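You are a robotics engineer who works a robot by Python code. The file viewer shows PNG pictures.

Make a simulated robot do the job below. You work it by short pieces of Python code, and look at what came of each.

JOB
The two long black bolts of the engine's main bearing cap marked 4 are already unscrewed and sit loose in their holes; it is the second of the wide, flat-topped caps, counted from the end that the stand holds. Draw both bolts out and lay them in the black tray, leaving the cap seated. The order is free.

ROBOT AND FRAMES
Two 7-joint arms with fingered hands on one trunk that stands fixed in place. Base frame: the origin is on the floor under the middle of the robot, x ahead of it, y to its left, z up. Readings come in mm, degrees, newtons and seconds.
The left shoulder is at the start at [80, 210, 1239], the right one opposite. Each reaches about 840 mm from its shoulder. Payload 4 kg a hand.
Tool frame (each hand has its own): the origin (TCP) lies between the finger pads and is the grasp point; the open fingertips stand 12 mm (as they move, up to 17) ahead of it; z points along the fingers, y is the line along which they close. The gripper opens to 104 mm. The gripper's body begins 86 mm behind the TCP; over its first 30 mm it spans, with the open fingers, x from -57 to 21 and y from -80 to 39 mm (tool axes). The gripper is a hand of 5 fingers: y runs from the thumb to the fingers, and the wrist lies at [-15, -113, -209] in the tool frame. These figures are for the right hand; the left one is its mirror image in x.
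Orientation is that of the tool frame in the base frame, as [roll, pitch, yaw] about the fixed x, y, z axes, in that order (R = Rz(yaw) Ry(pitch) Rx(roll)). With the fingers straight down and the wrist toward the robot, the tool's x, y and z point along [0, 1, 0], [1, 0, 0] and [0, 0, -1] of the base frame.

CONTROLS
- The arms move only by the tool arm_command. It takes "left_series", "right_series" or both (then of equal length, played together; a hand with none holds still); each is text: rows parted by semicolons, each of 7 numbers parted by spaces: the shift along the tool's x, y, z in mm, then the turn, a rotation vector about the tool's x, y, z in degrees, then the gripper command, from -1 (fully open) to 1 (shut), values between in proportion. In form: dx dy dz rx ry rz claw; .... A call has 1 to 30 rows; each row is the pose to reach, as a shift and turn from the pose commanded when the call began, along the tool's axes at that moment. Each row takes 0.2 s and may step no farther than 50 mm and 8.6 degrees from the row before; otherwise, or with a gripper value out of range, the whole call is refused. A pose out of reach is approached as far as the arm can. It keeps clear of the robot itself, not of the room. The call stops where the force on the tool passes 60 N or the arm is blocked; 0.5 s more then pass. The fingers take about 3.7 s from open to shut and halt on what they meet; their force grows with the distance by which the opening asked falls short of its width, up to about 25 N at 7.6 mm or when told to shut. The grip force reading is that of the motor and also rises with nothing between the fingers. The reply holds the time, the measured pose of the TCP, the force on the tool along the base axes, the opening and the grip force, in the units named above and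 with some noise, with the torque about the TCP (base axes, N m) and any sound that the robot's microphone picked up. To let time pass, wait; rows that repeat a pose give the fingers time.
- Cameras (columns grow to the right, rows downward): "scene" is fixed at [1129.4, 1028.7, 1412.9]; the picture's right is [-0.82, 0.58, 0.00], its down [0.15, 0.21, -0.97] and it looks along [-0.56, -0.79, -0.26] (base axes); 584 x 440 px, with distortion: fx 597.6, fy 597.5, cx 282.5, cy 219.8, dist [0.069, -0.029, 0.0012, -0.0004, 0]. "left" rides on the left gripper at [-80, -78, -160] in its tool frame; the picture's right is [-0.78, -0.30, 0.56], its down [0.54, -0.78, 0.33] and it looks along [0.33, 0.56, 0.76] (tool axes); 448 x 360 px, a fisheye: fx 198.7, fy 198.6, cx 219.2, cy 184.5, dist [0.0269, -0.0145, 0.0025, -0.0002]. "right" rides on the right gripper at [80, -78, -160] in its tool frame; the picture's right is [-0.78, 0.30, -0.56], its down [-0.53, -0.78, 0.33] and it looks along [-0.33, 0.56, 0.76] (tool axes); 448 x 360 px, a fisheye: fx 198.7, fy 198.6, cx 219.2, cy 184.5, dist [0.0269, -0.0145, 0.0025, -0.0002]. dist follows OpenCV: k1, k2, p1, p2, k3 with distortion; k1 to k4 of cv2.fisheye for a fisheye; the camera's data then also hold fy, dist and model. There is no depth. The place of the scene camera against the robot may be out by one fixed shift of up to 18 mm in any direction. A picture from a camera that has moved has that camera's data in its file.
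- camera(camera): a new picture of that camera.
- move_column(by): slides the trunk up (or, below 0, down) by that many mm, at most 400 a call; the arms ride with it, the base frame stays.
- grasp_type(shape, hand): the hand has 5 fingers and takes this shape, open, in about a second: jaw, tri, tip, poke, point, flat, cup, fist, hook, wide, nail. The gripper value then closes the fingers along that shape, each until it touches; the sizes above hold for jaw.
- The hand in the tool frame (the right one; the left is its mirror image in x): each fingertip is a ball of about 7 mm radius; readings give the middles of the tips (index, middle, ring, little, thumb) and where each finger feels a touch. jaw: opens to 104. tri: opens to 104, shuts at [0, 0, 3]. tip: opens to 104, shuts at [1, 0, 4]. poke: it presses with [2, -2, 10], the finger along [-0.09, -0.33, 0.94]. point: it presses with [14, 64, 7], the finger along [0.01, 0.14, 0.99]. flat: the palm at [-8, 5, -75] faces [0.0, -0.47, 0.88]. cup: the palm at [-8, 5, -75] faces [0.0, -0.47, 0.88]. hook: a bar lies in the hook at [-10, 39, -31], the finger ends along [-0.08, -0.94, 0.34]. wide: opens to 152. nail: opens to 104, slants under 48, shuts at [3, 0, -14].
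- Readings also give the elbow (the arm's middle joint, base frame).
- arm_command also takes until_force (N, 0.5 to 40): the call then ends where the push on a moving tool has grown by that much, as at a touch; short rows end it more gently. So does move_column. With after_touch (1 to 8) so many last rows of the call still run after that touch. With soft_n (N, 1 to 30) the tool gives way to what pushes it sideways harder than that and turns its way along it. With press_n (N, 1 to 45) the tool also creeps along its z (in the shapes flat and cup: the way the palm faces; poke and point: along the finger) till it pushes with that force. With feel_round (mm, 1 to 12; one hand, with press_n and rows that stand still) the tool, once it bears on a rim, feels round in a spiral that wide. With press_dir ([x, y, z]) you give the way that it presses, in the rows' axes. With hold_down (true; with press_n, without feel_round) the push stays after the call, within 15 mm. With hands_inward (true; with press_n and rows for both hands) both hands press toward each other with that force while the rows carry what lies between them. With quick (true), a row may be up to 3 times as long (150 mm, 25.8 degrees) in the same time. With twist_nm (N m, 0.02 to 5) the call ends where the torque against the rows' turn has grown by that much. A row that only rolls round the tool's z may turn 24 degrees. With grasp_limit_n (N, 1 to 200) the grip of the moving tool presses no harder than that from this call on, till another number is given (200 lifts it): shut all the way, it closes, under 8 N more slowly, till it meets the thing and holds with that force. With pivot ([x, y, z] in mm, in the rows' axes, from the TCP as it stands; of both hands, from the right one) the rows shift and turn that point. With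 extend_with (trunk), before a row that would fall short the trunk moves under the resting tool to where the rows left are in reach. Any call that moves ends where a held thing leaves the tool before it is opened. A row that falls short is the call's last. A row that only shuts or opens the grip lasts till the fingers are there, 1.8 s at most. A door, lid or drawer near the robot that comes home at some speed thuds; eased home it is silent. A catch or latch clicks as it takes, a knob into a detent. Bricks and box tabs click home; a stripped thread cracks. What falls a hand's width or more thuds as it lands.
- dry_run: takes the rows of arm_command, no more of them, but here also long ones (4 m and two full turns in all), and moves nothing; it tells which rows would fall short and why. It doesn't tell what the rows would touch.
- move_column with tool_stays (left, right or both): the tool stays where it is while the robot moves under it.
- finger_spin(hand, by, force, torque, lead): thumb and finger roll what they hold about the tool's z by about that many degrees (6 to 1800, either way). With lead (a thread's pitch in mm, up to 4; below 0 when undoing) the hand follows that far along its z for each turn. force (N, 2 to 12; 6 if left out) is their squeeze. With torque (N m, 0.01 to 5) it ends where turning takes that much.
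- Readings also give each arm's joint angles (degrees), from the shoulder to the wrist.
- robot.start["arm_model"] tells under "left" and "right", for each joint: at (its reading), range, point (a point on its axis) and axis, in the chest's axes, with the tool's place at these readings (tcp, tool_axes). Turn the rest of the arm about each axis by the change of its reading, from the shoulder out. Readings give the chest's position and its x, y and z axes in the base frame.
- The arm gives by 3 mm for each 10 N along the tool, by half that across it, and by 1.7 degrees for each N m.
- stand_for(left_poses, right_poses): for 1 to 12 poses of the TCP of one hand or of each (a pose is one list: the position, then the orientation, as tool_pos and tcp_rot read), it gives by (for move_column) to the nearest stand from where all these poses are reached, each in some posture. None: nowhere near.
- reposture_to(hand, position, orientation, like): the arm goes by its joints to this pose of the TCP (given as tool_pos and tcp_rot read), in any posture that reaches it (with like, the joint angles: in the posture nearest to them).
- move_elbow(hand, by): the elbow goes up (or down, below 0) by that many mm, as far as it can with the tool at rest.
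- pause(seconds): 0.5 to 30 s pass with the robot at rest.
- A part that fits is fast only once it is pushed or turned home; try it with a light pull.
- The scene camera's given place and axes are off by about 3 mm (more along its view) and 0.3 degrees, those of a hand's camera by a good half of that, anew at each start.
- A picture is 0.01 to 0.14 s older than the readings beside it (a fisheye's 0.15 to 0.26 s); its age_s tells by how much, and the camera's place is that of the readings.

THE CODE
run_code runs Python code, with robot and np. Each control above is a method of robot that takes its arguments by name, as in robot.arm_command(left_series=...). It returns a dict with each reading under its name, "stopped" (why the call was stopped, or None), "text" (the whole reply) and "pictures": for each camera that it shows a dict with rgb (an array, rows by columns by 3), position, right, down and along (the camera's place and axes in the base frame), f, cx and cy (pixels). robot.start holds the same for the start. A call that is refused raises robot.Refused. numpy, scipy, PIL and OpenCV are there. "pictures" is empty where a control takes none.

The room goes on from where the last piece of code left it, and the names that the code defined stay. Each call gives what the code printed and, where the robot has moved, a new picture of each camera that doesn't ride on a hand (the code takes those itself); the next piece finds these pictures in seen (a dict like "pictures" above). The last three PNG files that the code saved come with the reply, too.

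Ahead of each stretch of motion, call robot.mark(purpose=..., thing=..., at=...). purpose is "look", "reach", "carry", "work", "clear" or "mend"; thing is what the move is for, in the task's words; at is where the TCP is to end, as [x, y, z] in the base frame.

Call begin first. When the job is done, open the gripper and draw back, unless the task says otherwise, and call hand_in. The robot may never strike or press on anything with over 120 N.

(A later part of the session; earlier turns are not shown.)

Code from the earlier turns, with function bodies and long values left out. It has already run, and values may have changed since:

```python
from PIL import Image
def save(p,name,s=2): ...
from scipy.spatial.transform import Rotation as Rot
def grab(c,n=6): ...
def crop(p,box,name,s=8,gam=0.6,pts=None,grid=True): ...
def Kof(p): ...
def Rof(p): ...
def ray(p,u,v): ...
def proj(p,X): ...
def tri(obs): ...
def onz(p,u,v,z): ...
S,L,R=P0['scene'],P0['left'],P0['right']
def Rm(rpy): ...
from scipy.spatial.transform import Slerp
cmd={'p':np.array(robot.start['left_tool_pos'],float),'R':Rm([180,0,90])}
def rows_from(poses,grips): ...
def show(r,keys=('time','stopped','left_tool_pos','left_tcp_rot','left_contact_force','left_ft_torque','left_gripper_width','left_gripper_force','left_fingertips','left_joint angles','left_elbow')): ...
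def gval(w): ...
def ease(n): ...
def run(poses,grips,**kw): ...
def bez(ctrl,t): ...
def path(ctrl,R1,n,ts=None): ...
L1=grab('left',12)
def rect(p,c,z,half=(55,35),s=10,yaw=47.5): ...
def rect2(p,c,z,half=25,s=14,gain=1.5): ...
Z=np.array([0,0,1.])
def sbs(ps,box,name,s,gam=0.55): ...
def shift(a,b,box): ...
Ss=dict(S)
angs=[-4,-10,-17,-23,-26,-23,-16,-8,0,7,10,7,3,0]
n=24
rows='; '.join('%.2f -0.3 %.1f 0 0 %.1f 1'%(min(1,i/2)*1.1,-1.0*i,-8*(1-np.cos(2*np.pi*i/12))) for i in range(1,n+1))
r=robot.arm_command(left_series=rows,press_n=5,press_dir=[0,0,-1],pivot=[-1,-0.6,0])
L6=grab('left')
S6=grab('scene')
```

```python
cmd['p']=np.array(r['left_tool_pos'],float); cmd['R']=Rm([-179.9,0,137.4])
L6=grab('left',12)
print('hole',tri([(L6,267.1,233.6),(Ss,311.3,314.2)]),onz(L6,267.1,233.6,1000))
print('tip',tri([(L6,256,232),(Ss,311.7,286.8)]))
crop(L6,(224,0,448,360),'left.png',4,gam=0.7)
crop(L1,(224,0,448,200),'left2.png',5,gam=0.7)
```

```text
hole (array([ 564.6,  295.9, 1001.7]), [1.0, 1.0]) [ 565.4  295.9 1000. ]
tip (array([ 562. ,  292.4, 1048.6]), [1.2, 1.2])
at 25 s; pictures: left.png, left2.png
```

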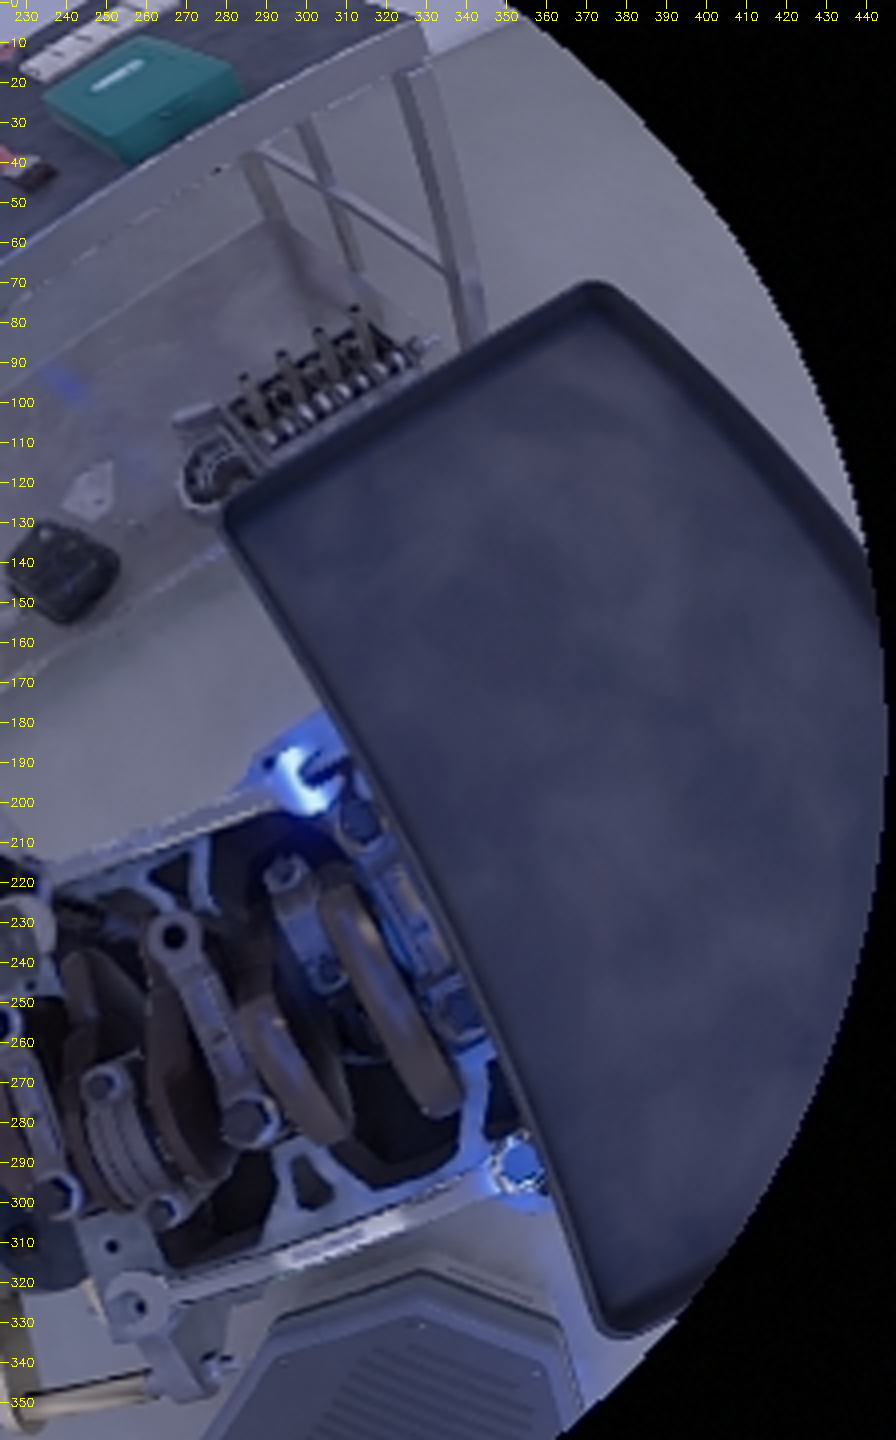

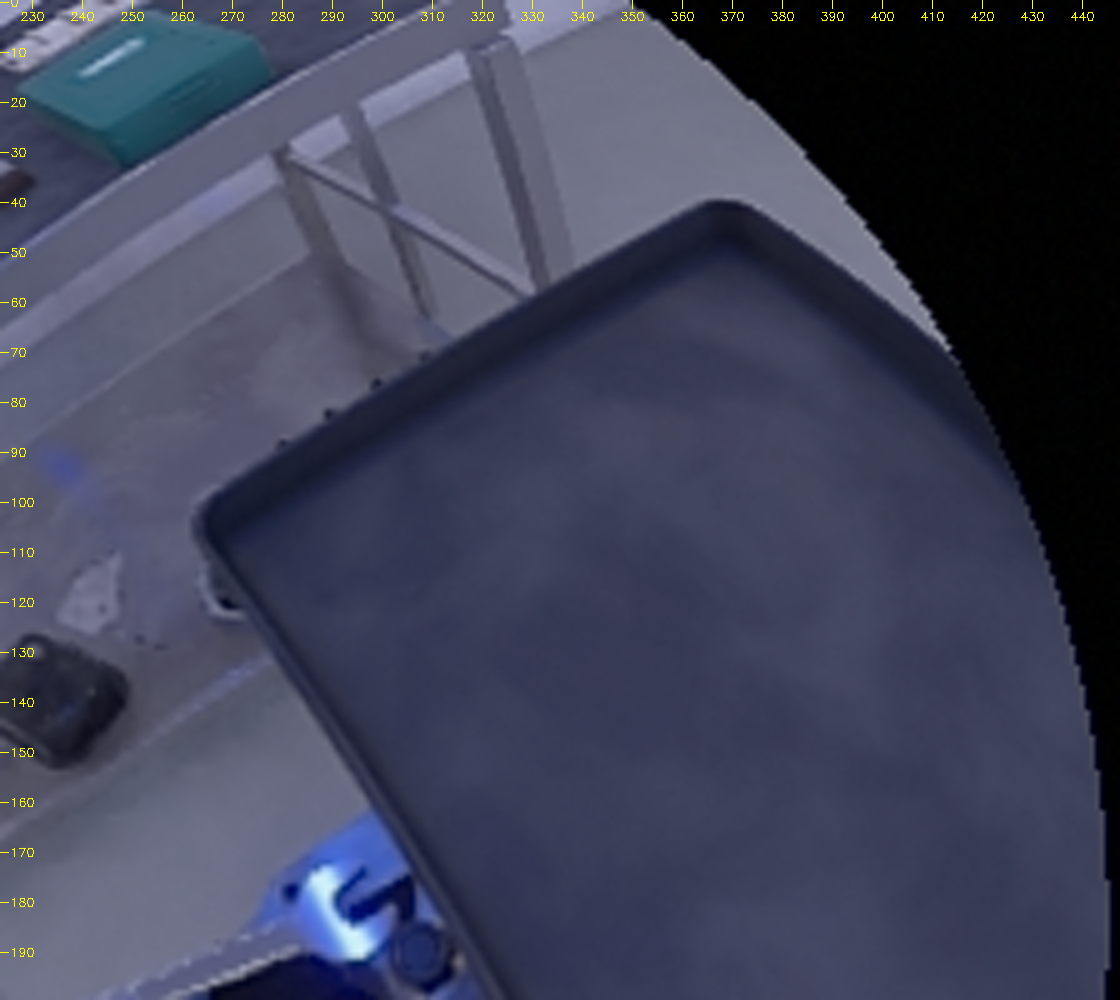

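```python
obs=dict(a=[(Ss,243.5,308.3),(L,266.5,100.5),(R,69.3,89.7),(L6,279,128),(L1,262,104)],b=[(Ss,277,259),(L,387,110.7),(R,86.5,240.5),(L6,377.5,334)],c=[(Ss,186,254.5),(L,380.7,58.7),(R,181.7,215.3)],d=[(Ss,124.5,301),(L,279.7,57),(R,150,89.7),(L6,372.5,69.5),(L1,368.5,39.3)])
C={}
for n,o in obs.items():
    C[n],e=tri(o); print(n,C[n],e)
TC=np.mean(list(C.values()),0); print(TC)
ax1=(C['a']+C['d']-C['b']-C['c'])/2; ax2=(C['c']+C['d']-C['a']-C['b'])/2
print(ax1,np.linalg.norm(ax1),np.degrees(np.arcsin(ax1[2]/np.linalg.norm(ax1))),ax2,np.linalg.norm(ax2))
print(proj(Ss,[C['a'],C['a']-18*Z,C['b'],C['b']-16*Z]))
```

```text
a [ 705.9  310.5 1054.6] [2.2, 2.7, 4.4, 5.2, 1.5]
b [ 501.3  105.7 1036.1] [2.2, 1.0, 3.4, 3.8]
c [ 630.2  -22.4 1032.7] [4.4, 3.1, 6.4]
d [ 836.8  182.6 1052.5] [2.2, 1.9, 7.0, 4.5, 0.9]
[ 668.55   144.1   1043.975]
[205.6  204.9   19.15] 290.898766755722 3.7745372030666027 [ 129.9  -128.     -2.75] 182.38852074623557
[[242.37419871 307.32063353]
 [242.56351653 318.47984412]
 [277.04238676 257.85151969]
 [277.06027827 265.55571238]]
at 25 s; pictures: none, as the robot has not moved
```

```python
A=np.array([0.708,0.706,0]); B=np.array([0.706,-0.708,0])
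def floor(p): d=np.array(p)-TC; return 1027+0.066*(d@A)-0.012*(d@B)
TILT=35
GT=Rm([180,0,47])*Rot.from_rotvec([0,TILT,0],degrees=True); print(GT.as_matrix().round(2))
Q1=TC+28*A-8*B; Q1[2]=floor(Q1)
T1=Q1-73*np.sin(np.radians(TILT))*A; T1[2]=Q1[2]+78; print(Q1,T1)
hand=[([0,0,0],14),([-10,45,-40],12),([-12,25,-85],18),([45,20,-95],18),([0,-30,-125],30),([10,-70,-165],38),([15,-113,-209],55),([-80,-78,-160],25),([0,-45,-70],20)]
RR=Rm([180,0,90]); rh=[(np.array([566,1,1212])+RR.apply(np.array(c)*[-1,1,1]),q) for c,q in hand[1:]+[([-6,59,3],10),([0,-60,2],10)]]
def clear(ps): return [round(min(np.linalg.norm(p+Rr.apply(c)-c2)-q-q2 for c,q in hand for c2,q2 in rh)) for p,Rr in ps]
n=18
carry=path([[575,280,1160],[635,170,1150],T1],GT,n)
print(clear(carry))
for p,Rr in carry:
    t=p+Rr.apply([0,0,73]); print(t.round(),round((t-TC)@B),round(t[2]-floor(t)))
print(robot.dry_run(left_series=rows_from(carry+[(T1-[0,0,20],GT),(T1-28*A-[0,0,70],GT)],[1]*(n+2)))['text'])
```

```text
[[ 0.56  0.73  0.39]
 [ 0.6  -0.68  0.42]
 [ 0.57  0.   -0.82]]
[ 682.726      169.532     1028.9434168] [ 653.08127546  139.97101762 1106.9434168 ]
[67, 66, 63, 59, 53, 45, 36, 27, 18, 11, 7, 6, 8, 12, 16, 20, 22, 23]
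[ 562.  295. 1049.] -182 17
[ 563.  295. 1051.] -181 20
[ 565.  294. 1055.] -179 24
[ 569.  292. 1060.] -175 28
[ 574.  287. 1065.] -168 33
[ 581.  281. 1069.] -158 38
[ 590.  271. 1073.] -145 42
[ 601.  259. 1075.] -129 44
[ 614.  245. 1076.] -110 45
[ 626.  231. 1075.] -91 44
[ 639.  217. 1072.] -72 42
[ 650.  204. 1068.] -55 38
[ 660.  193. 1063.] -40 34
[ 668.  184. 1059.] -28 29
[ 674.  178. 1054.] -20 25
[ 679.  174. 1050.] -14 21
[ 681.  171. 1048.] -11 19
[ 682.  171. 1047.] -10 18
every row is in reach
left fingertips at the last pose, as now bent (base frame): [[642.0, 115.0, 1032.0], [614.0, 103.0, 1089.0], [619.0, 111.0, 1105.0], [623.0, 117.0, 1116.0], [625.0, 131.0, 1034.0]]
at 25 s; pictures: scene
```

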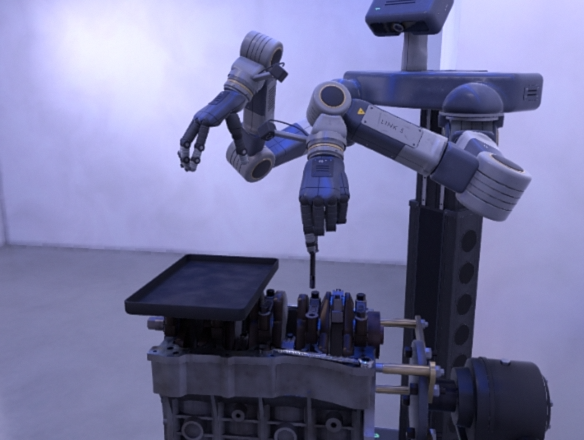

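```python
def clear2(ps): return [min((round(np.linalg.norm(p+Rr.apply(c)-c2)-q-q2),i,j) for i,(c,q) in enumerate(hand) for j,(c2,q2) in enumerate(rh)) for p,Rr in ps]
print(clear2(carry))
TILT=32
GT=Rm([180,0,47])*Rot.from_rotvec([0,TILT,0],degrees=True)
Q1=TC+42*A-5*B; Q1[2]=floor(Q1)
T1=Q1-73*np.sin(np.radians(TILT))*A; T1[2]=Q1[2]+78; print(Q1,T1)
carry=path([[600,295,1160],[675,215,1150],T1],GT,n)
print(clear2(carry+[(T1-[0,0,20],GT),(T1-31*A-[0,0,70],GT)]))
for p,Rr in carry:
    t=p+Rr.apply([0,0,73]); t2=p-73*Z; print(t.round(),round((t-TC)@B),round(t[2]-floor(t)),round((t2-TC)@B),round(t2[2]-floor(t2)))
print(robot.dry_run(left_series=rows_from(carry+[(T1-[0,0,20],GT),(T1-31*A-[0,0,70],GT)],[1]*(n+2)))['text'])
```

```text
[(67, 6, 6), (66, 6, 6), (63, 6, 6), (59, 6, 6), (53, 6, 6), (45, 6, 6), (36, 6, 6), (27, 6, 6), (18, 6, 6), (11, 6, 6), (7, 6, 6), (6, 6, 6), (8, 6, 6), (12, 6, 6), (16, 6, 6), (20, 6, 6), (22, 6, 6), (23, 6, 6)]
[ 694.756      177.292     1029.8311504] [ 667.36765275  149.98102096 1107.8311504 ]
[(68, 6, 6), (67, 6, 6), (66, 6, 6), (65, 6, 6), (62, 6, 6), (58, 6, 6), (54, 6, 6), (49, 6, 6), (43, 6, 6), (39, 6, 6), (35, 6, 6), (32, 6, 6), (31, 6, 6), (31, 6, 6), (31, 6, 6), (32, 6, 6), (32, 6, 6), (33, 6, 6), (47, 6, 6), (68, 6, 9)]
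[ 563.  295. 1049.] -182 17 -181 17
[ 565.  296. 1051.] -180 20 -179 20
[ 570.  297. 1055.] -178 23 -175 23
[ 577.  297. 1060.] -173 28 -169 28
[ 586.  296. 1065.] -166 32 -161 32
[ 597.  292. 1069.] -155 37 -149 36
[ 610.  287. 1073.] -142 40 -134 39
[ 625.  278. 1075.] -126 42 -117 41
[ 639.  267. 1075.] -108 42 -99 41
[ 653.  254. 1074.] -89 41 -80 39
[ 665.  241. 1071.] -71 39 -62 35
[ 676.  227. 1067.] -53 35 -46 30
[ 683.  213. 1062.] -39 31 -33 25
[ 688.  201. 1057.] -27 26 -22 20
[ 691.  191. 1053.] -17 22 -14 15
[ 693.  184. 1049.] -11 19 -9 11
[ 694.  180. 1047.] -8 17 -6 8
[ 694.  178. 1046.] -6 16 -5 8
every row is in reach
left fingertips at the last pose, as now bent (base frame): [[654.0, 123.0, 1033.0], [628.0, 113.0, 1091.0], [634.0, 122.0, 1106.0], [638.0, 128.0, 1117.0], [637.0, 138.0, 1035.0]]
at 25 s; pictures: scene
```

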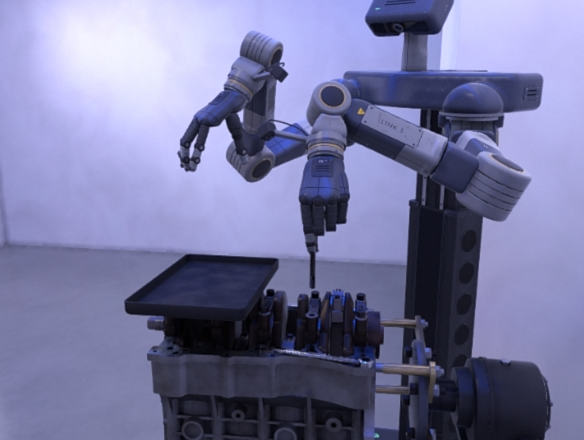

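```python
robot.mark(purpose='carry',thing='far bolt to the black tray',at=[646,129,1039])
r=run(carry,[1]*n)
L7=grab('left'); S7=grab('scene'); R7=grab('right')
crop(L7,(170,150,330,300),'left.png',6)
crop(S7,(115,190,295,335),'scene.png',6)
crop(R7,(0,50,220,270),'right.png',4)
```

```text
time: 29.1
left_tool_pos: [666.0, 150.7, 1107.3]
left_tcp_rot: [-179.9, -32.1, 47.0]
left_contact_force: [-0.3, 0.1, 0.1]
left_ft_torque: [0.0, -0.06, 0.0]
left_gripper_width: 10.1
left_gripper_force: 15.9
left_shape: tip
left_fingertips: [[-1.5, 10.8, 3.6], [8.2, -1.9, -59.2], [24.9, -3.3, -65.6], [37.3, -5.0, -71.5], [-1.0, -13.6, 1.8]]
left_touch: [[-1.9, 6.3, 4.2], -, -, -, [-1.2, -7.6, 2.0]]
left_joint angles: [31.0, 89.7, -77.3, 78.1, 56.2, -65.5, -3.7]
left_elbow: [326.6, 383.7, 1230.6]
left joints allow a turn about the tool's z of: [80.0, -60.0]
trunk travel left (down, up): [-613.0, 227.0]
chest position: [4.0, 0.9, 1236.0]
at 29 s; pictures: scene, left.png, scene.png, right.png
```

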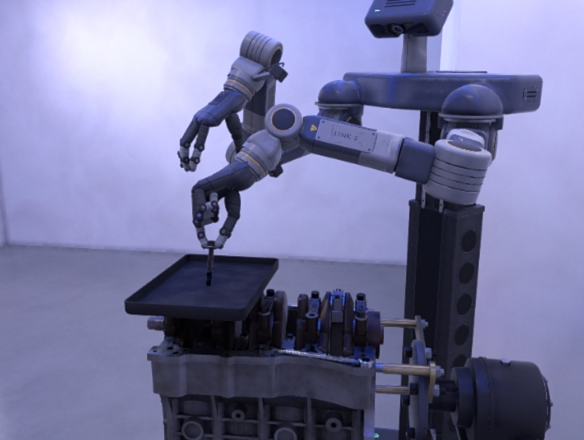

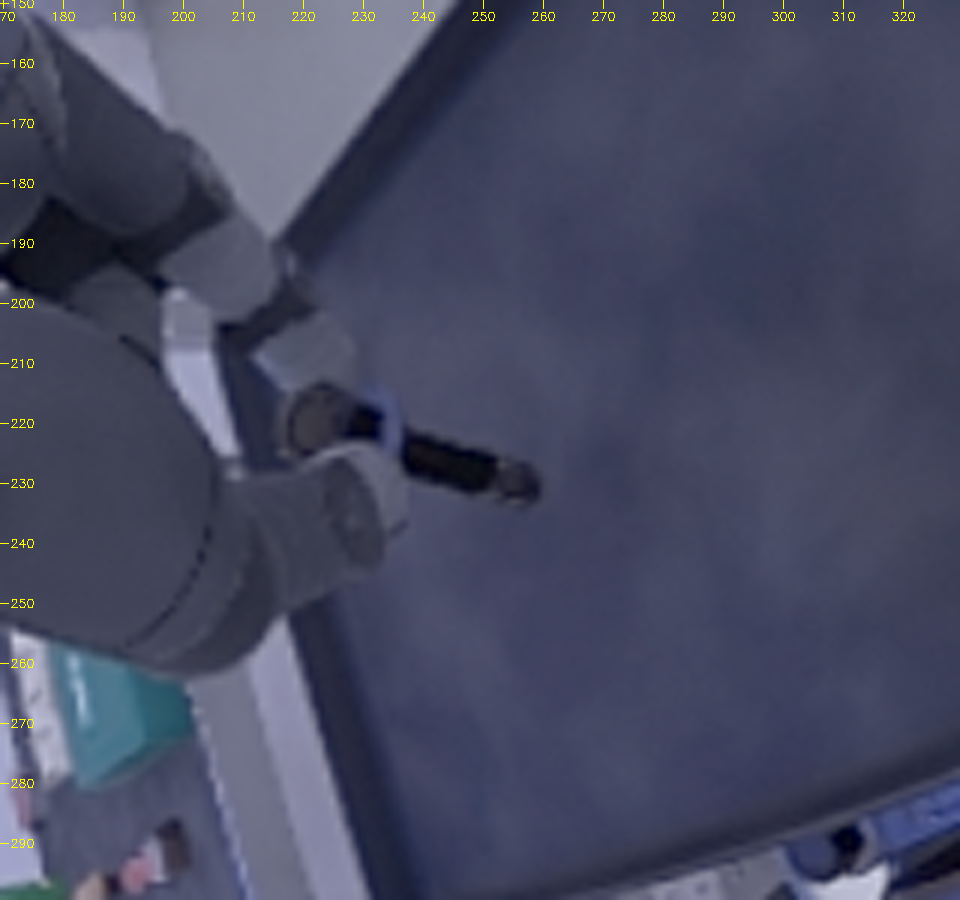

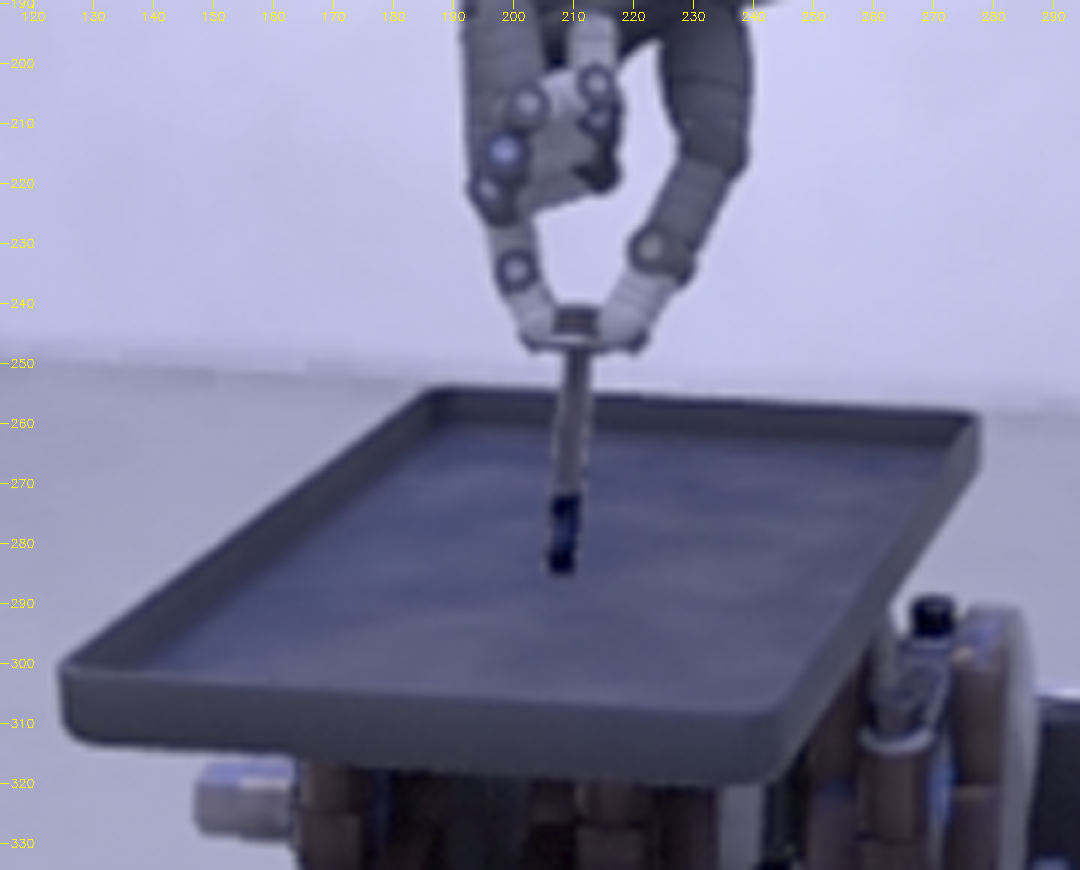

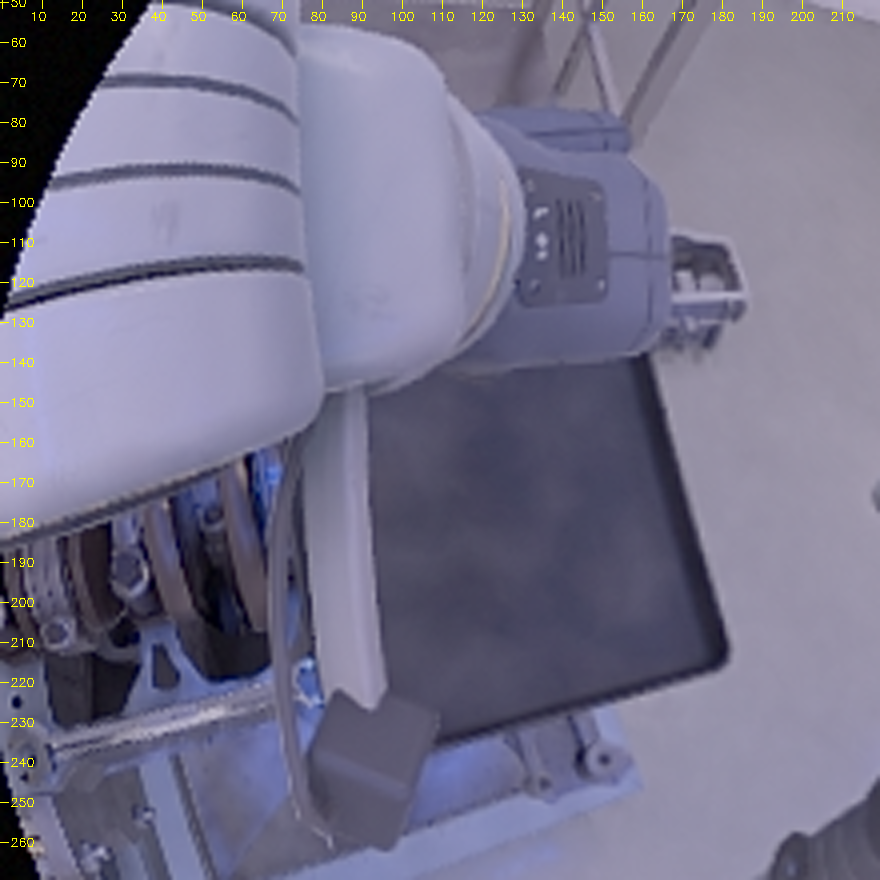

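```python
def Gt(t,yaw=47): return Rm([180,0,yaw])*Rot.from_rotvec([0,t,0],degrees=True)
G2=Gt(66)
T2=Q1+Z*10-G2.apply([-1.5,-1,73]); print(T2)
lean=path([T2],G2,10)
T3=Q1-71*A; T3[2]=floor(T3)+13; print(T3)
for p,Rr in lean[::3]+[(T3,G2)]:
    print([(round((x-TC)@A),round((x-TC)@B),round(x[2]-q-floor(x))) for x,q in [(p+Rr.apply(c),q) for c,q in hand+[([0,0,73],4)]]])
print(clear2(lean))
print(robot.dry_run(left_series=rows_from(lean+[(T3,G2)],[1]*11))['text'])
```

```text
[ 650.4217795   128.28308996 1070.89324353]
[ 644.488      127.166     1038.1465562]
[(3, -5, 66), (-26, 41, 98), (-53, 22, 131), (-10, 16, 167), (-66, -32, 159), (-81, -72, 190), (-102, -114, 214), (-154, -77, 155), (-37, -49, 121), (42, -6, 12)]
[(-6, -4, 54), (-39, 42, 81), (-73, 24, 108), (-39, 17, 153), (-94, -31, 134), (-115, -70, 163), (-144, -112, 183), (-177, -76, 114), (-56, -47, 102), (44, -6, 8)]
[(-18, -2, 39), (-56, 44, 56), (-96, 26, 74), (-76, 20, 126), (-127, -28, 94), (-157, -67, 117), (-194, -109, 129), (-199, -74, 53), (-80, -45, 72), (44, -5, 7)]
[(-24, -2, 31), (-63, 45, 44), (-106, 26, 57), (-92, 21, 112), (-139, -27, 74), (-173, -66, 93), (-213, -108, 100), (-205, -73, 24), (-90, -44, 58), (43, -4, 7)]
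[(-29, -5, -1), (-68, 41, 11), (-111, 23, 24), (-97, 17, 79), (-144, -31, 41), (-178, -70, 60), (-218, -111, 68), (-210, -76, -9), (-95, -48, 25), (38, -7, -25)]
[(32, 6, 6), (32, 6, 6), (34, 6, 6), (43, 6, 6), (49, 6, 7), (38, 6, 9), (34, 6, 9), (34, 6, 9), (37, 6, 9), (38, 6, 9)]
every row is in reach
left fingertips at the last pose, as now bent (base frame): [[655.0, 124.0, 1034.0], [609.0, 93.0, 1069.0], [608.0, 94.0, 1087.0], [608.0, 95.0, 1100.0], [637.0, 138.0, 1036.0]]
at 29 s; pictures: scene
```

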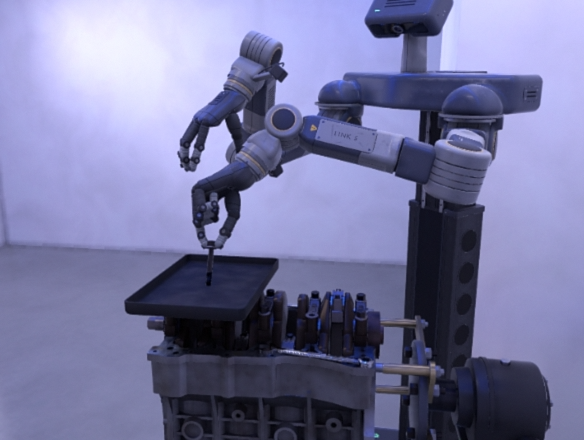

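```python
robot.mark(purpose='carry',thing='far bolt to the black tray',at=[float(x) for x in T3.round()])
r=run(lean,[1]*10)
n2=9
r=run(path([T3],G2,n2,ts=np.arange(1,n2+1)/n2),[1]*n2,until_force=3,grasp_limit_n=4)
L7=grab('left'); S7=grab('scene')
crop(L7,(170,150,330,300),'left.png',6)
crop(S7,(115,200,295,335),'scene.png',6)
print(shift(S,S7,(120,290,150,320)),shift(S,S7,(225,300,255,325)))
```

```text
time: 31.6
left_tool_pos: [653.1, 127.6, 1070.4]
left_tcp_rot: [-179.6, -65.7, 46.6]
left_contact_force: [-0.6, 0.1, -0.1]
left_ft_torque: [0.01, 0.01, 0.01]
left_gripper_width: 10.1
left_gripper_force: 16.3
left_shape: tip
left_fingertips: [[-1.5, 10.8, 3.6], [8.2, -1.9, -59.2], [24.9, -3.3, -65.6], [37.3, -5.0, -71.5], [-1.0, -13.6, 1.8]]
left_touch: [[-1.6, 5.3, 4.2], -, -, -, [-1.0, -8.7, 2.0]]
left_joint angles: [24.8, 83.9, -98.0, 91.1, 11.2, -73.0, 17.8]
left_elbow: [342.6, 352.4, 1209.4]
left joints allow a turn about the tool's z of: [50.0, -160.0]
trunk travel left (down, up): [-613.0, 227.0]
chest position: [3.7, 0.5, 1240.7]
time: 33.7
left_tool_pos: [646.1, 126.8, 1037.7]
left_tcp_rot: [-179.5, -66.2, 46.4]
left_contact_force: [-1.0, -0.4, -0.5]
left_ft_torque: [-0.01, 0.01, -0.02]
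left_gripper_width: 11.1
left_gripper_force: 4.2
left_shape: tip
left_fingertips: [[-1.3, 9.6, 3.8], [8.1, -3.5, -56.5], [24.6, -4.5, -63.0], [36.8, -7.8, -67.8], [-1.0, -15.5, 3.5]]
left_touch: [[-1.0, 4.6, 4.4], -, -, -, [-0.6, -8.7, 3.0]]
left_joint angles: [24.4, 79.7, -101.0, 90.5, 5.9, -73.1, 20.7]
left_elbow: [339.9, 348.1, 1191.4]
left joints allow a turn about the tool's z of: [60.0, -150.0]
trunk travel left (down, up): [-613.0, 227.0]
chest position: [3.6, 0.5, 1240.7]
(0.866, array([-0.35,  3.54], dtype=float32)) (0.967, array([-0.84,  4.63], dtype=float32))
at 34 s; pictures: scene, left.png, scene.png
```

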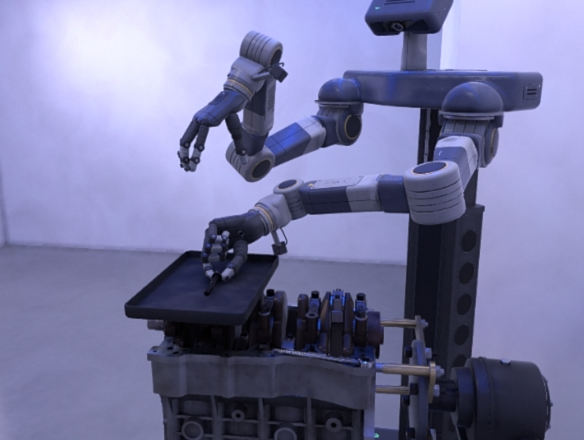

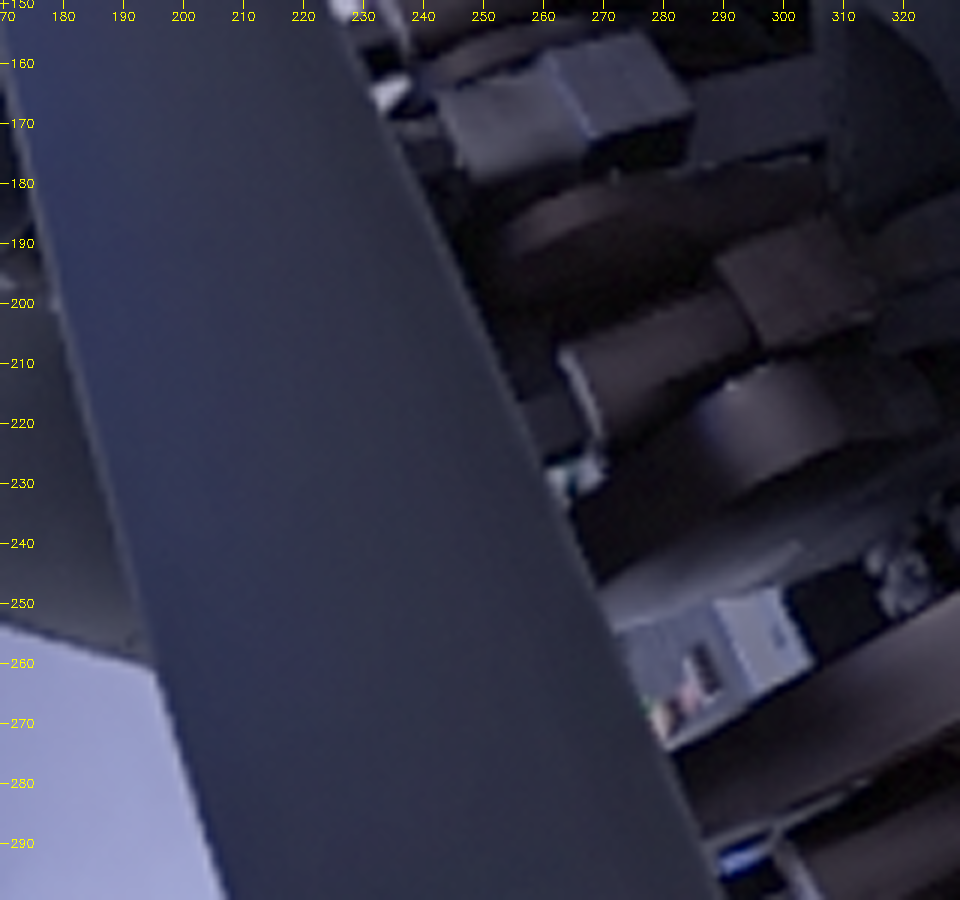

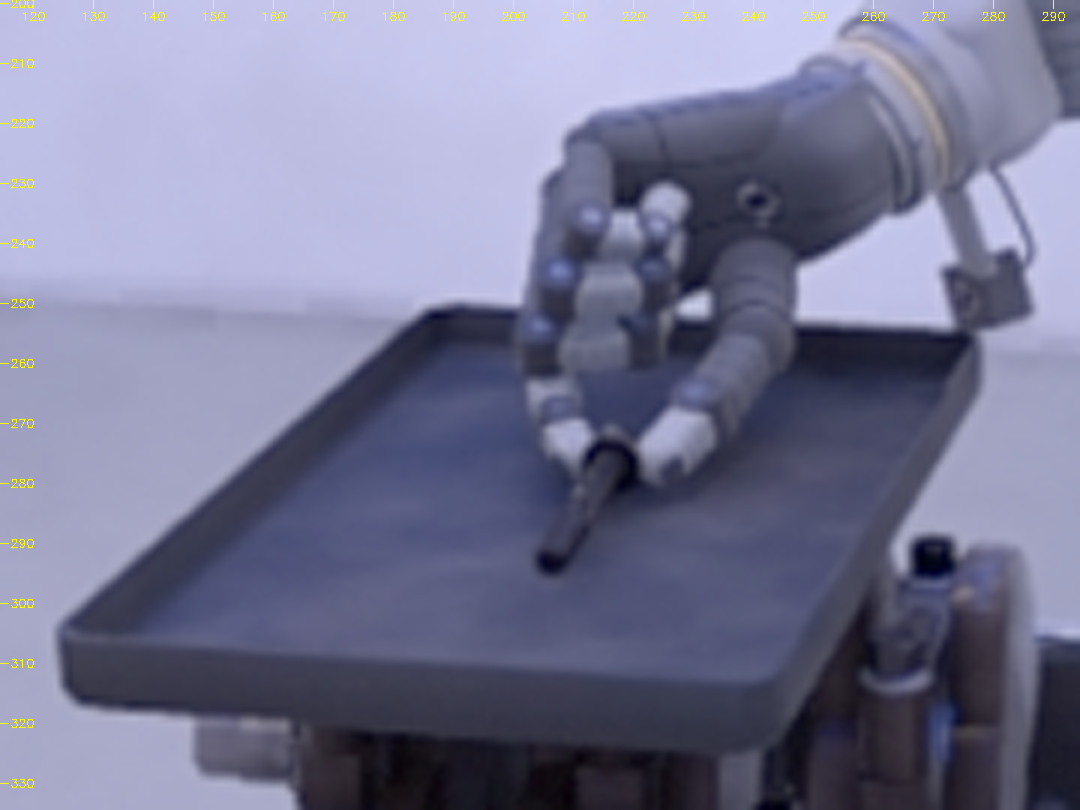

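```python
R7=grab('right')
crop(R7,(0,50,220,270),'right.png',4)
print(tri([(Ss,277,255),(R7,86.5,240.5)]))
print(onz(Ss,206.3,292.8,1031),onz(Ss,206.3,292.8,1028),proj(Ss,[np.array(r['left_tool_pos'])+72*A-Z*d for d in (4,7,10)]))
cmd['p']=np.array(r['left_tool_pos'],float)
NEAR=np.array([514.2,242.2,1011.]); GN=Rm([180,0,150])
n=20
ts=ease(n)
sl=Slerp([0,1],Rot.concatenate([cmd['R'],GN]))
back=[(bez([cmd['p'],cmd['p']+[8,8,75],[600,250,1135],NEAR+[0,0,85],NEAR+[0,0,32]],t),sl(np.clip((t-0.04)/0.9,0,1))) for t in ts]
print(clear2(back))
for p,Rr in back:
    print(p.round(),[(round((x-TC)@A),round((x-TC)@B),round(x[2]-q-1027)) for x,q in [(p+Rr.apply(c),q) for c,q in [hand[i] for i in (0,1,7,8)]]])
print(robot.dry_run(left_series=rows_from(back+[(NEAR,GN),(NEAR+110*Z,GN)],[1]*(n+2)))['text'])
```

```text
(array([ 500.9,  106.2, 1042.1]), [0.7, 0.7])
[ 695.3  175.7 1031. ] [ 691.9  169.1 1028. ] [[205.83774022 291.88710684]
 [205.89263372 293.55194274]
 [205.94736831 295.21447547]]
[(55, 6, 9), (52, 6, 9), (46, 6, 9), (36, 6, 9), (26, 6, 9), (20, 6, 9), (20, 6, 9), (25, 6, 9), (27, 7, 9), (21, 7, 9), (24, 7, 9), (35, 6, 6), (36, 6, 6), (40, 6, 6), (45, 6, 6), (51, 6, 6), (56, 6, 6), (62, 6, 6), (65, 6, 6), (66, 6, 6)]
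[ 646.  127. 1040.] [(-28, -4, -1), (-67, 43, 8), (-209, -75, -20), (-93, -46, 21)]
[ 647.  128. 1045.] [(-27, -4, 4), (-66, 42, 13), (-208, -75, -15), (-92, -47, 26)]
[ 647.  130. 1053.] [(-25, -6, 12), (-63, 42, 23), (-208, -72, -6), (-91, -47, 35)]
[ 646.  135. 1063.] [(-23, -10, 22), (-56, 40, 36), (-210, -63, 8), (-91, -48, 45)]
[ 643.  143. 1075.] [(-19, -17, 34), (-48, 35, 52), (-211, -53, 25), (-89, -50, 58)]
[ 638.  153. 1086.] [(-15, -28, 45), (-37, 25, 68), (-209, -45, 44), (-87, -56, 70)]
[ 630.  167. 1096.] [(-11, -43, 55), (-26, 10, 83), (-205, -38, 65), (-84, -66, 82)]
[ 619.  182. 1103.] [(-9, -62, 62), (-15, -10, 96), (-199, -35, 86), (-81, -78, 93)]
[ 605.  197. 1107.] [(-7, -82, 66), (-5, -33, 104), (-190, -34, 105), (-80, -92, 100)]
[ 590.  211. 1108.] [(-9, -103, 67), (3, -59, 109), (-179, -36, 123), (-79, -107, 105)]
[ 573.  223. 1105.] [(-12, -123, 64), (8, -84, 109), (-167, -41, 138), (-79, -122, 107)]
[ 558.  231. 1099.] [(-17, -140, 58), (11, -109, 105), (-154, -47, 150), (-81, -135, 106)]
[ 543.  237. 1091.] [(-23, -154, 50), (11, -130, 97), (-141, -54, 158), (-82, -146, 102)]
[ 532.  240. 1082.] [(-29, -164, 41), (10, -148, 87), (-128, -61, 163), (-83, -154, 96)]
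[ 524.  242. 1072.] [(-34, -171, 31), (9, -162, 76), (-115, -69, 164), (-84, -160, 90)]
[ 518.  242. 1062.] [(-37, -175, 21), (8, -173, 65), (-102, -75, 164), (-83, -164, 83)]
[ 516.  242. 1054.] [(-39, -177, 13), (7, -179, 55), (-93, -80, 162), (-82, -166, 77)]
[ 515.  242. 1048.] [(-40, -178, 7), (6, -180, 49), (-94, -81, 156), (-83, -167, 71)]
[ 514.  242. 1044.] [(-40, -178, 3), (6, -180, 45), (-94, -81, 152), (-83, -167, 67)]
[ 514.  242. 1043.] [(-40, -178, 2), (6, -180, 44), (-95, -81, 151), (-83, -167, 66)]
every row is in reach
left fingertips at the last pose, as now bent (base frame): [[519.0, 252.0, 1117.0], [505.0, 245.0, 1177.0], [489.0, 252.0, 1184.0], [478.0, 256.0, 1189.0], [506.0, 229.0, 1118.0]]
at 34 s; pictures: scene, right.png
```

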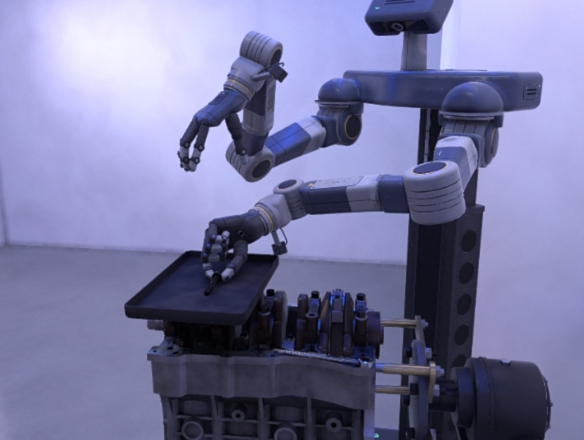

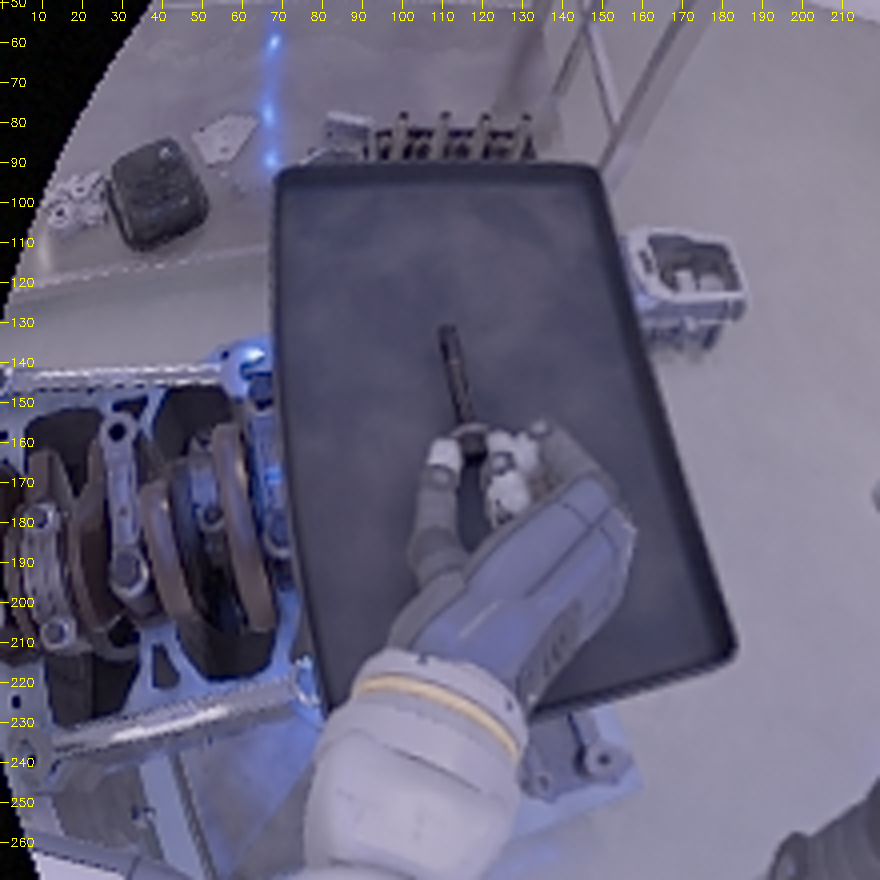

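```python
back=[(bez([cmd['p'],cmd['p']+[8,35,65],[600,270,1130],NEAR+[0,0,85],NEAR+[0,0,30]],t),sl(np.clip((t-0.04)/0.9,0,1))) for t in ts]
cl=clear2(back); print(min(cl)); assert min(cl)[0]>22
robot.mark(purpose='clear',thing='far bolt in the black tray',at=[646,127,1038])
r=run([(cmd['p'],cmd['R'])],[gval(30)])
S8=grab('scene',2)
robot.mark(purpose='reach',thing='near bolt of main bearing cap 4',at=[514,242,1011])
r=run(back,[gval(30)]*n)
L9=grab('left',16); S9=grab('scene',10); R9=grab('right')
crop(R9,(0,50,220,270),'right.png',4)
Image.fromarray(np.hstack([rect2(L9,NEAR,z,30,10) for z in (1011,1000.5)])).save('rect.png')
crop(S9,(280,255,350,335),'scene.png',12)
print(L9['position']-Rm(r['left_tcp_rot']).apply([-80,-78,-160]))
```

```text
(32, 6, 9)
time: 35.5
left_tool_pos: [646.4, 126.4, 1037.5]
left_tcp_rot: [-179.5, -66.2, 46.4]
left_contact_force: [-0.5, -0.8, -1.1]
left_mean force: [0.05, 0.07, 0.2]
left_ft_torque: [0.02, 0.05, 0.0]
left_gripper_width: 30.5
left_gripper_force: 0.1
left_shape: tip
left_fingertips: [[0.4, 22.0, 3.4], [8.7, -2.1, -48.0], [24.8, -7.1, -55.6], [37.0, -7.4, -63.8], [0.1, -22.6, 3.3]]
left_joint angles: [24.5, 79.6, -101.1, 90.5, 5.9, -73.1, 20.8]
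left_elbow: [339.9, 348.1, 1191.4]
left joints allow a turn about the tool's z of: [60.0, -150.0]
trunk travel left (down, up): [-613.0, 227.0]
chest position: [3.6, 0.5, 1240.7]
Traceback (most recent call last):
  File "code28", line 8, in <module>
    r=run(back,[gval(30)]*n)
  File "code6", line 5, in run
    r=robot.arm_command(left_series=rows_from(poses,grips),**kw)
Refused: row 7 steps farther than a row can; nothing moved
at 36 s; pictures: scene
```

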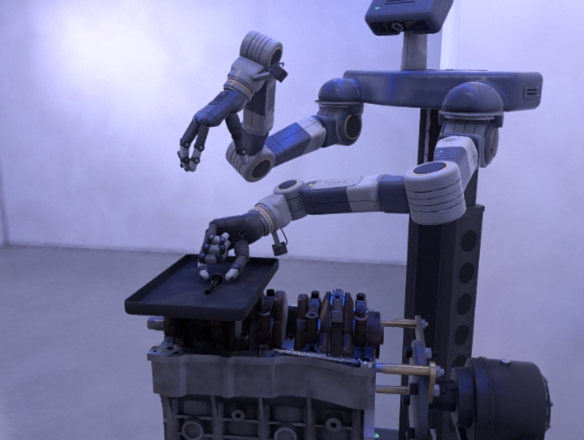

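```python
n=25
back=[(bez([cmd['p'],cmd['p']+[8,35,65],[600,270,1130],NEAR+[0,0,85],NEAR+[0,0,30]],t),sl(np.clip((t-0.03)/0.93,0,1))) for t in ease(n)]
def maxstep(ps):
    q=[(cmd['p'],cmd['R'])]+ps
    return max(np.linalg.norm(a[0]-b[0]) for a,b in zip(q,q[1:])),max(np.degrees((a[1].inv()*b[1]).magnitude()) for a,b in zip(q,q[1:]))
print(maxstep(back),min(clear2(back)))
robot.mark(purpose='reach',thing='near bolt of main bearing cap 4',at=[514,242,1011])
r=run(back,[gval(28)]*n)
L9=grab('left',16); S9=grab('scene',10); R9=grab('right')
crop(R9,(0,50,220,270),'right.png',4)
Image.fromarray(np.hstack([rect2(L9,NEAR,z,30,10) for z in (1011,1000.5)])).save('rect.png')
crop(S9,(280,255,350,335),'scene.png',12)
print(L9['position']-Rm(r['left_tcp_rot']).apply([-80,-78,-160]))
```

```text
(np.float64(16.485266725751533), np.float64(7.903207265129779)) (31, 6, 9)
time: 41.0
left_tool_pos: [514.5, 244.6, 1042.3]
left_tcp_rot: [179.8, 0.0, 150.2]
left_contact_force: [0.2, 0.1, -0.5]
left_ft_torque: [0.01, -0.01, -0.03]
left_gripper_width: 26.0
left_gripper_force: 0.0
left_shape: tip
left_fingertips: [[-0.4, 20.6, 3.7], [10.3, -4.2, -47.7], [24.6, -8.1, -56.1], [34.8, -7.9, -62.5], [0.1, -21.7, 1.9]]
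left_joint angles: [39.7, 91.9, -89.1, 97.6, 58.0, -107.0, 112.7]
left_elbow: [296.8, 417.1, 1251.8]
left joints allow a turn about the tool's z of: [250.0, -90.0]
trunk travel left (down, up): [-613.0, 227.0]
chest position: [3.4, 0.9, 1240.4]
[ 514.12005858  245.72786055 1041.27324559]
at 41 s; pictures: scene, right.png, rect.png, scene.png
```

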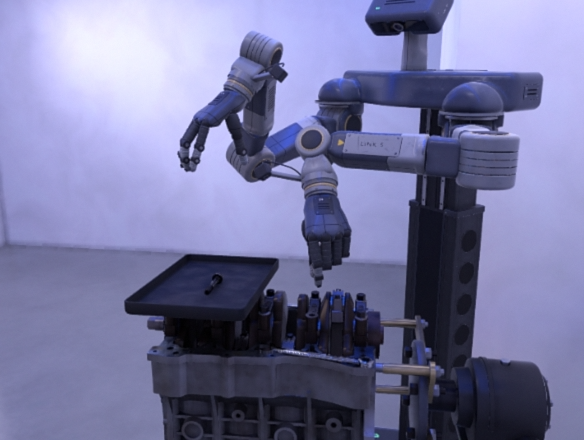

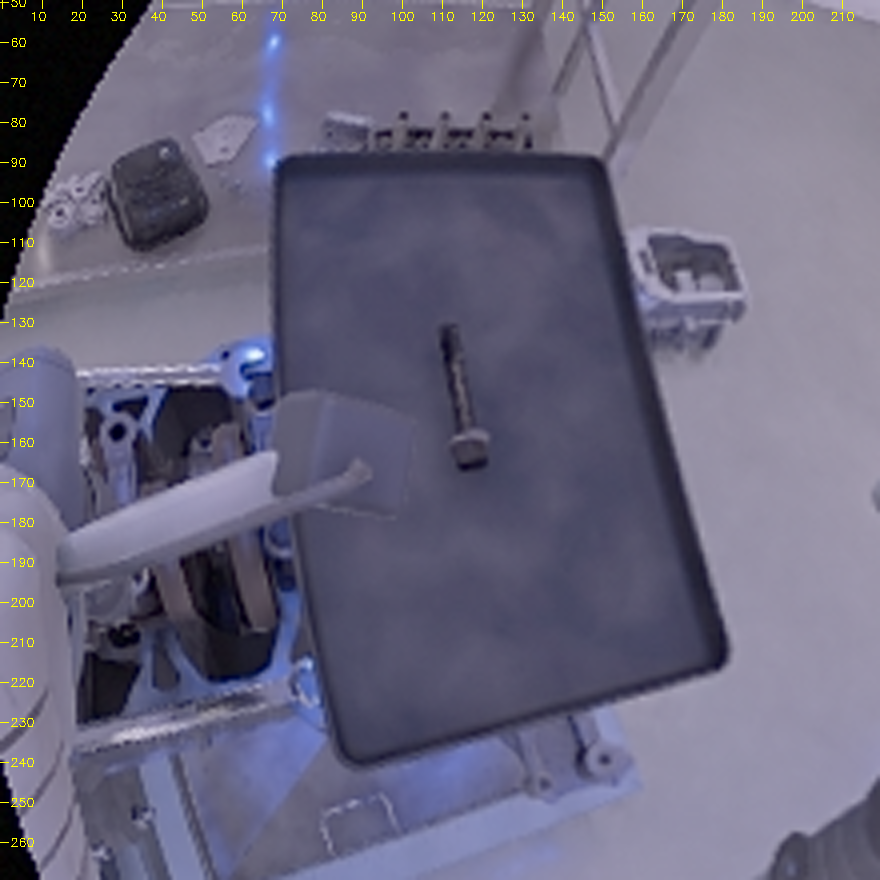

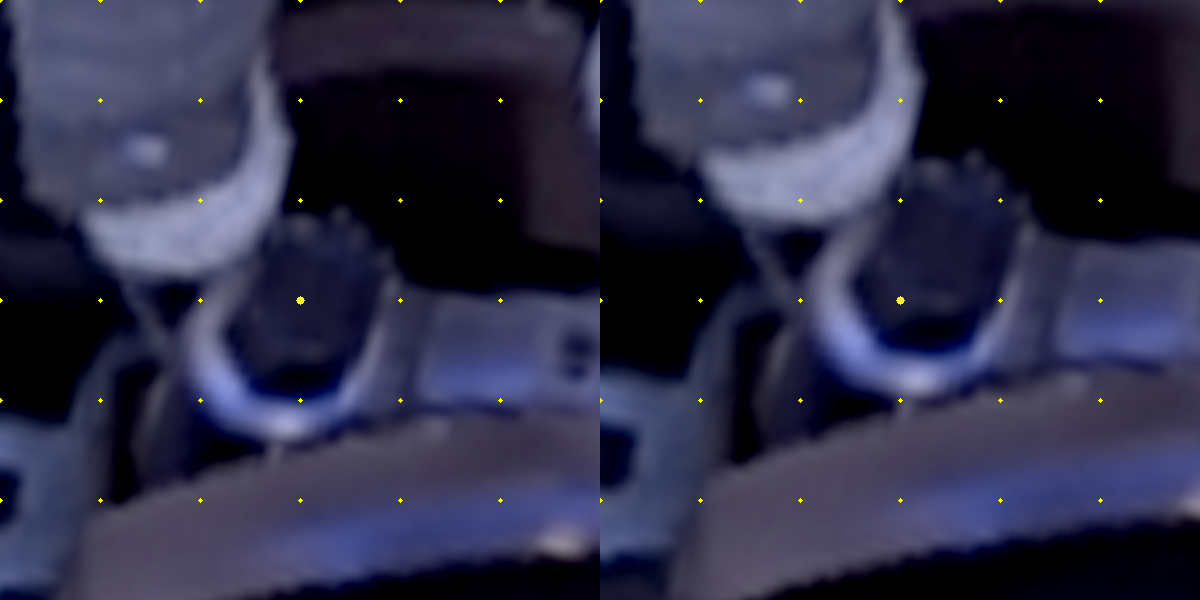

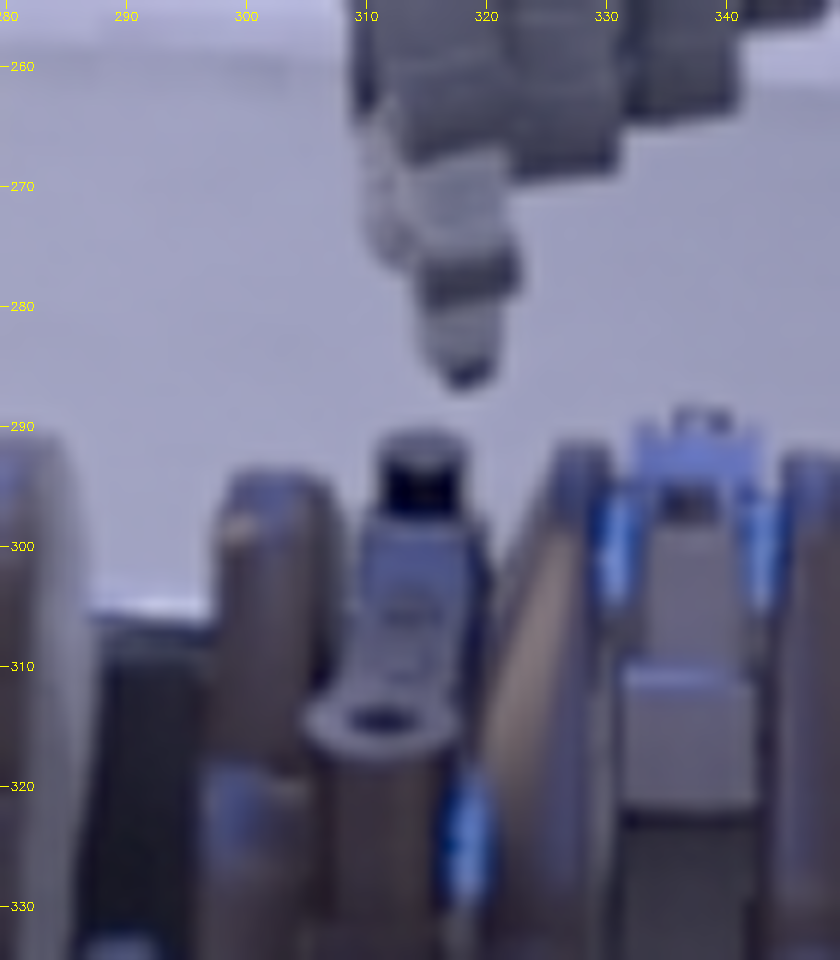

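```python
cmd['p']=np.array(r['left_tool_pos'],float)
robot.mark(purpose='reach',thing='near bolt of main bearing cap 4',at=[515.5,243,1010.5])
tg=np.array([515.6,243.1,0]); p0=cmd['p'].copy()
zs=[1038,1033,1028,1023,1019,1016,1014,1012.5,1011.3,1010.3,1009.5]
ps=[(np.r_[(p0+(tg-p0)*min(1,i/3))[:2],z],GN) for i,z in enumerate(zs,1)]
r=run(ps,[gval(28)]*len(ps),until_force=2)
L10=grab('left',16); S10=grab('scene',10)
tpc=L10['position']-Rm(r['left_tcp_rot']).apply([-80,-78,-160]); print(tpc)
Image.fromarray(np.hstack([rect2(L10,tpc,z,30,10) for z in (1011,1000.5)])).save('rect.png')
crop(L10,(190,175,280,275),'left.png',10)
crop(S10,(280,255,350,335),'scene.png',12)
```

```text
time: 43.4
left_tool_pos: [514.3, 242.1, 1008.7]
left_tcp_rot: [179.8, 0.0, 150.2]
left_contact_force: [0.3, -0.2, 0.8]
left_ft_torque: [-0.02, 0.0, -0.01]
left_gripper_width: 26.0
left_gripper_force: 0.0
left_shape: tip
left_fingertips: [[-0.4, 20.6, 3.7], [10.3, -4.2, -47.7], [24.6, -8.1, -56.1], [34.8, -7.9, -62.5], [0.1, -21.7, 1.9]]
left_joint angles: [39.0, 91.9, -95.5, 97.4, 58.2, -102.0, 116.7]
left_elbow: [301.3, 416.0, 1247.6]
left joints allow a turn about the tool's z of: [250.0, -80.0]
trunk travel left (down, up): [-613.0, 227.0]
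chest position: [4.6, 0.7, 1236.7]
[ 513.72005858  242.62786055 1007.97324559]
at 43 s; pictures: scene, rect.png, left.png, scene.png
```

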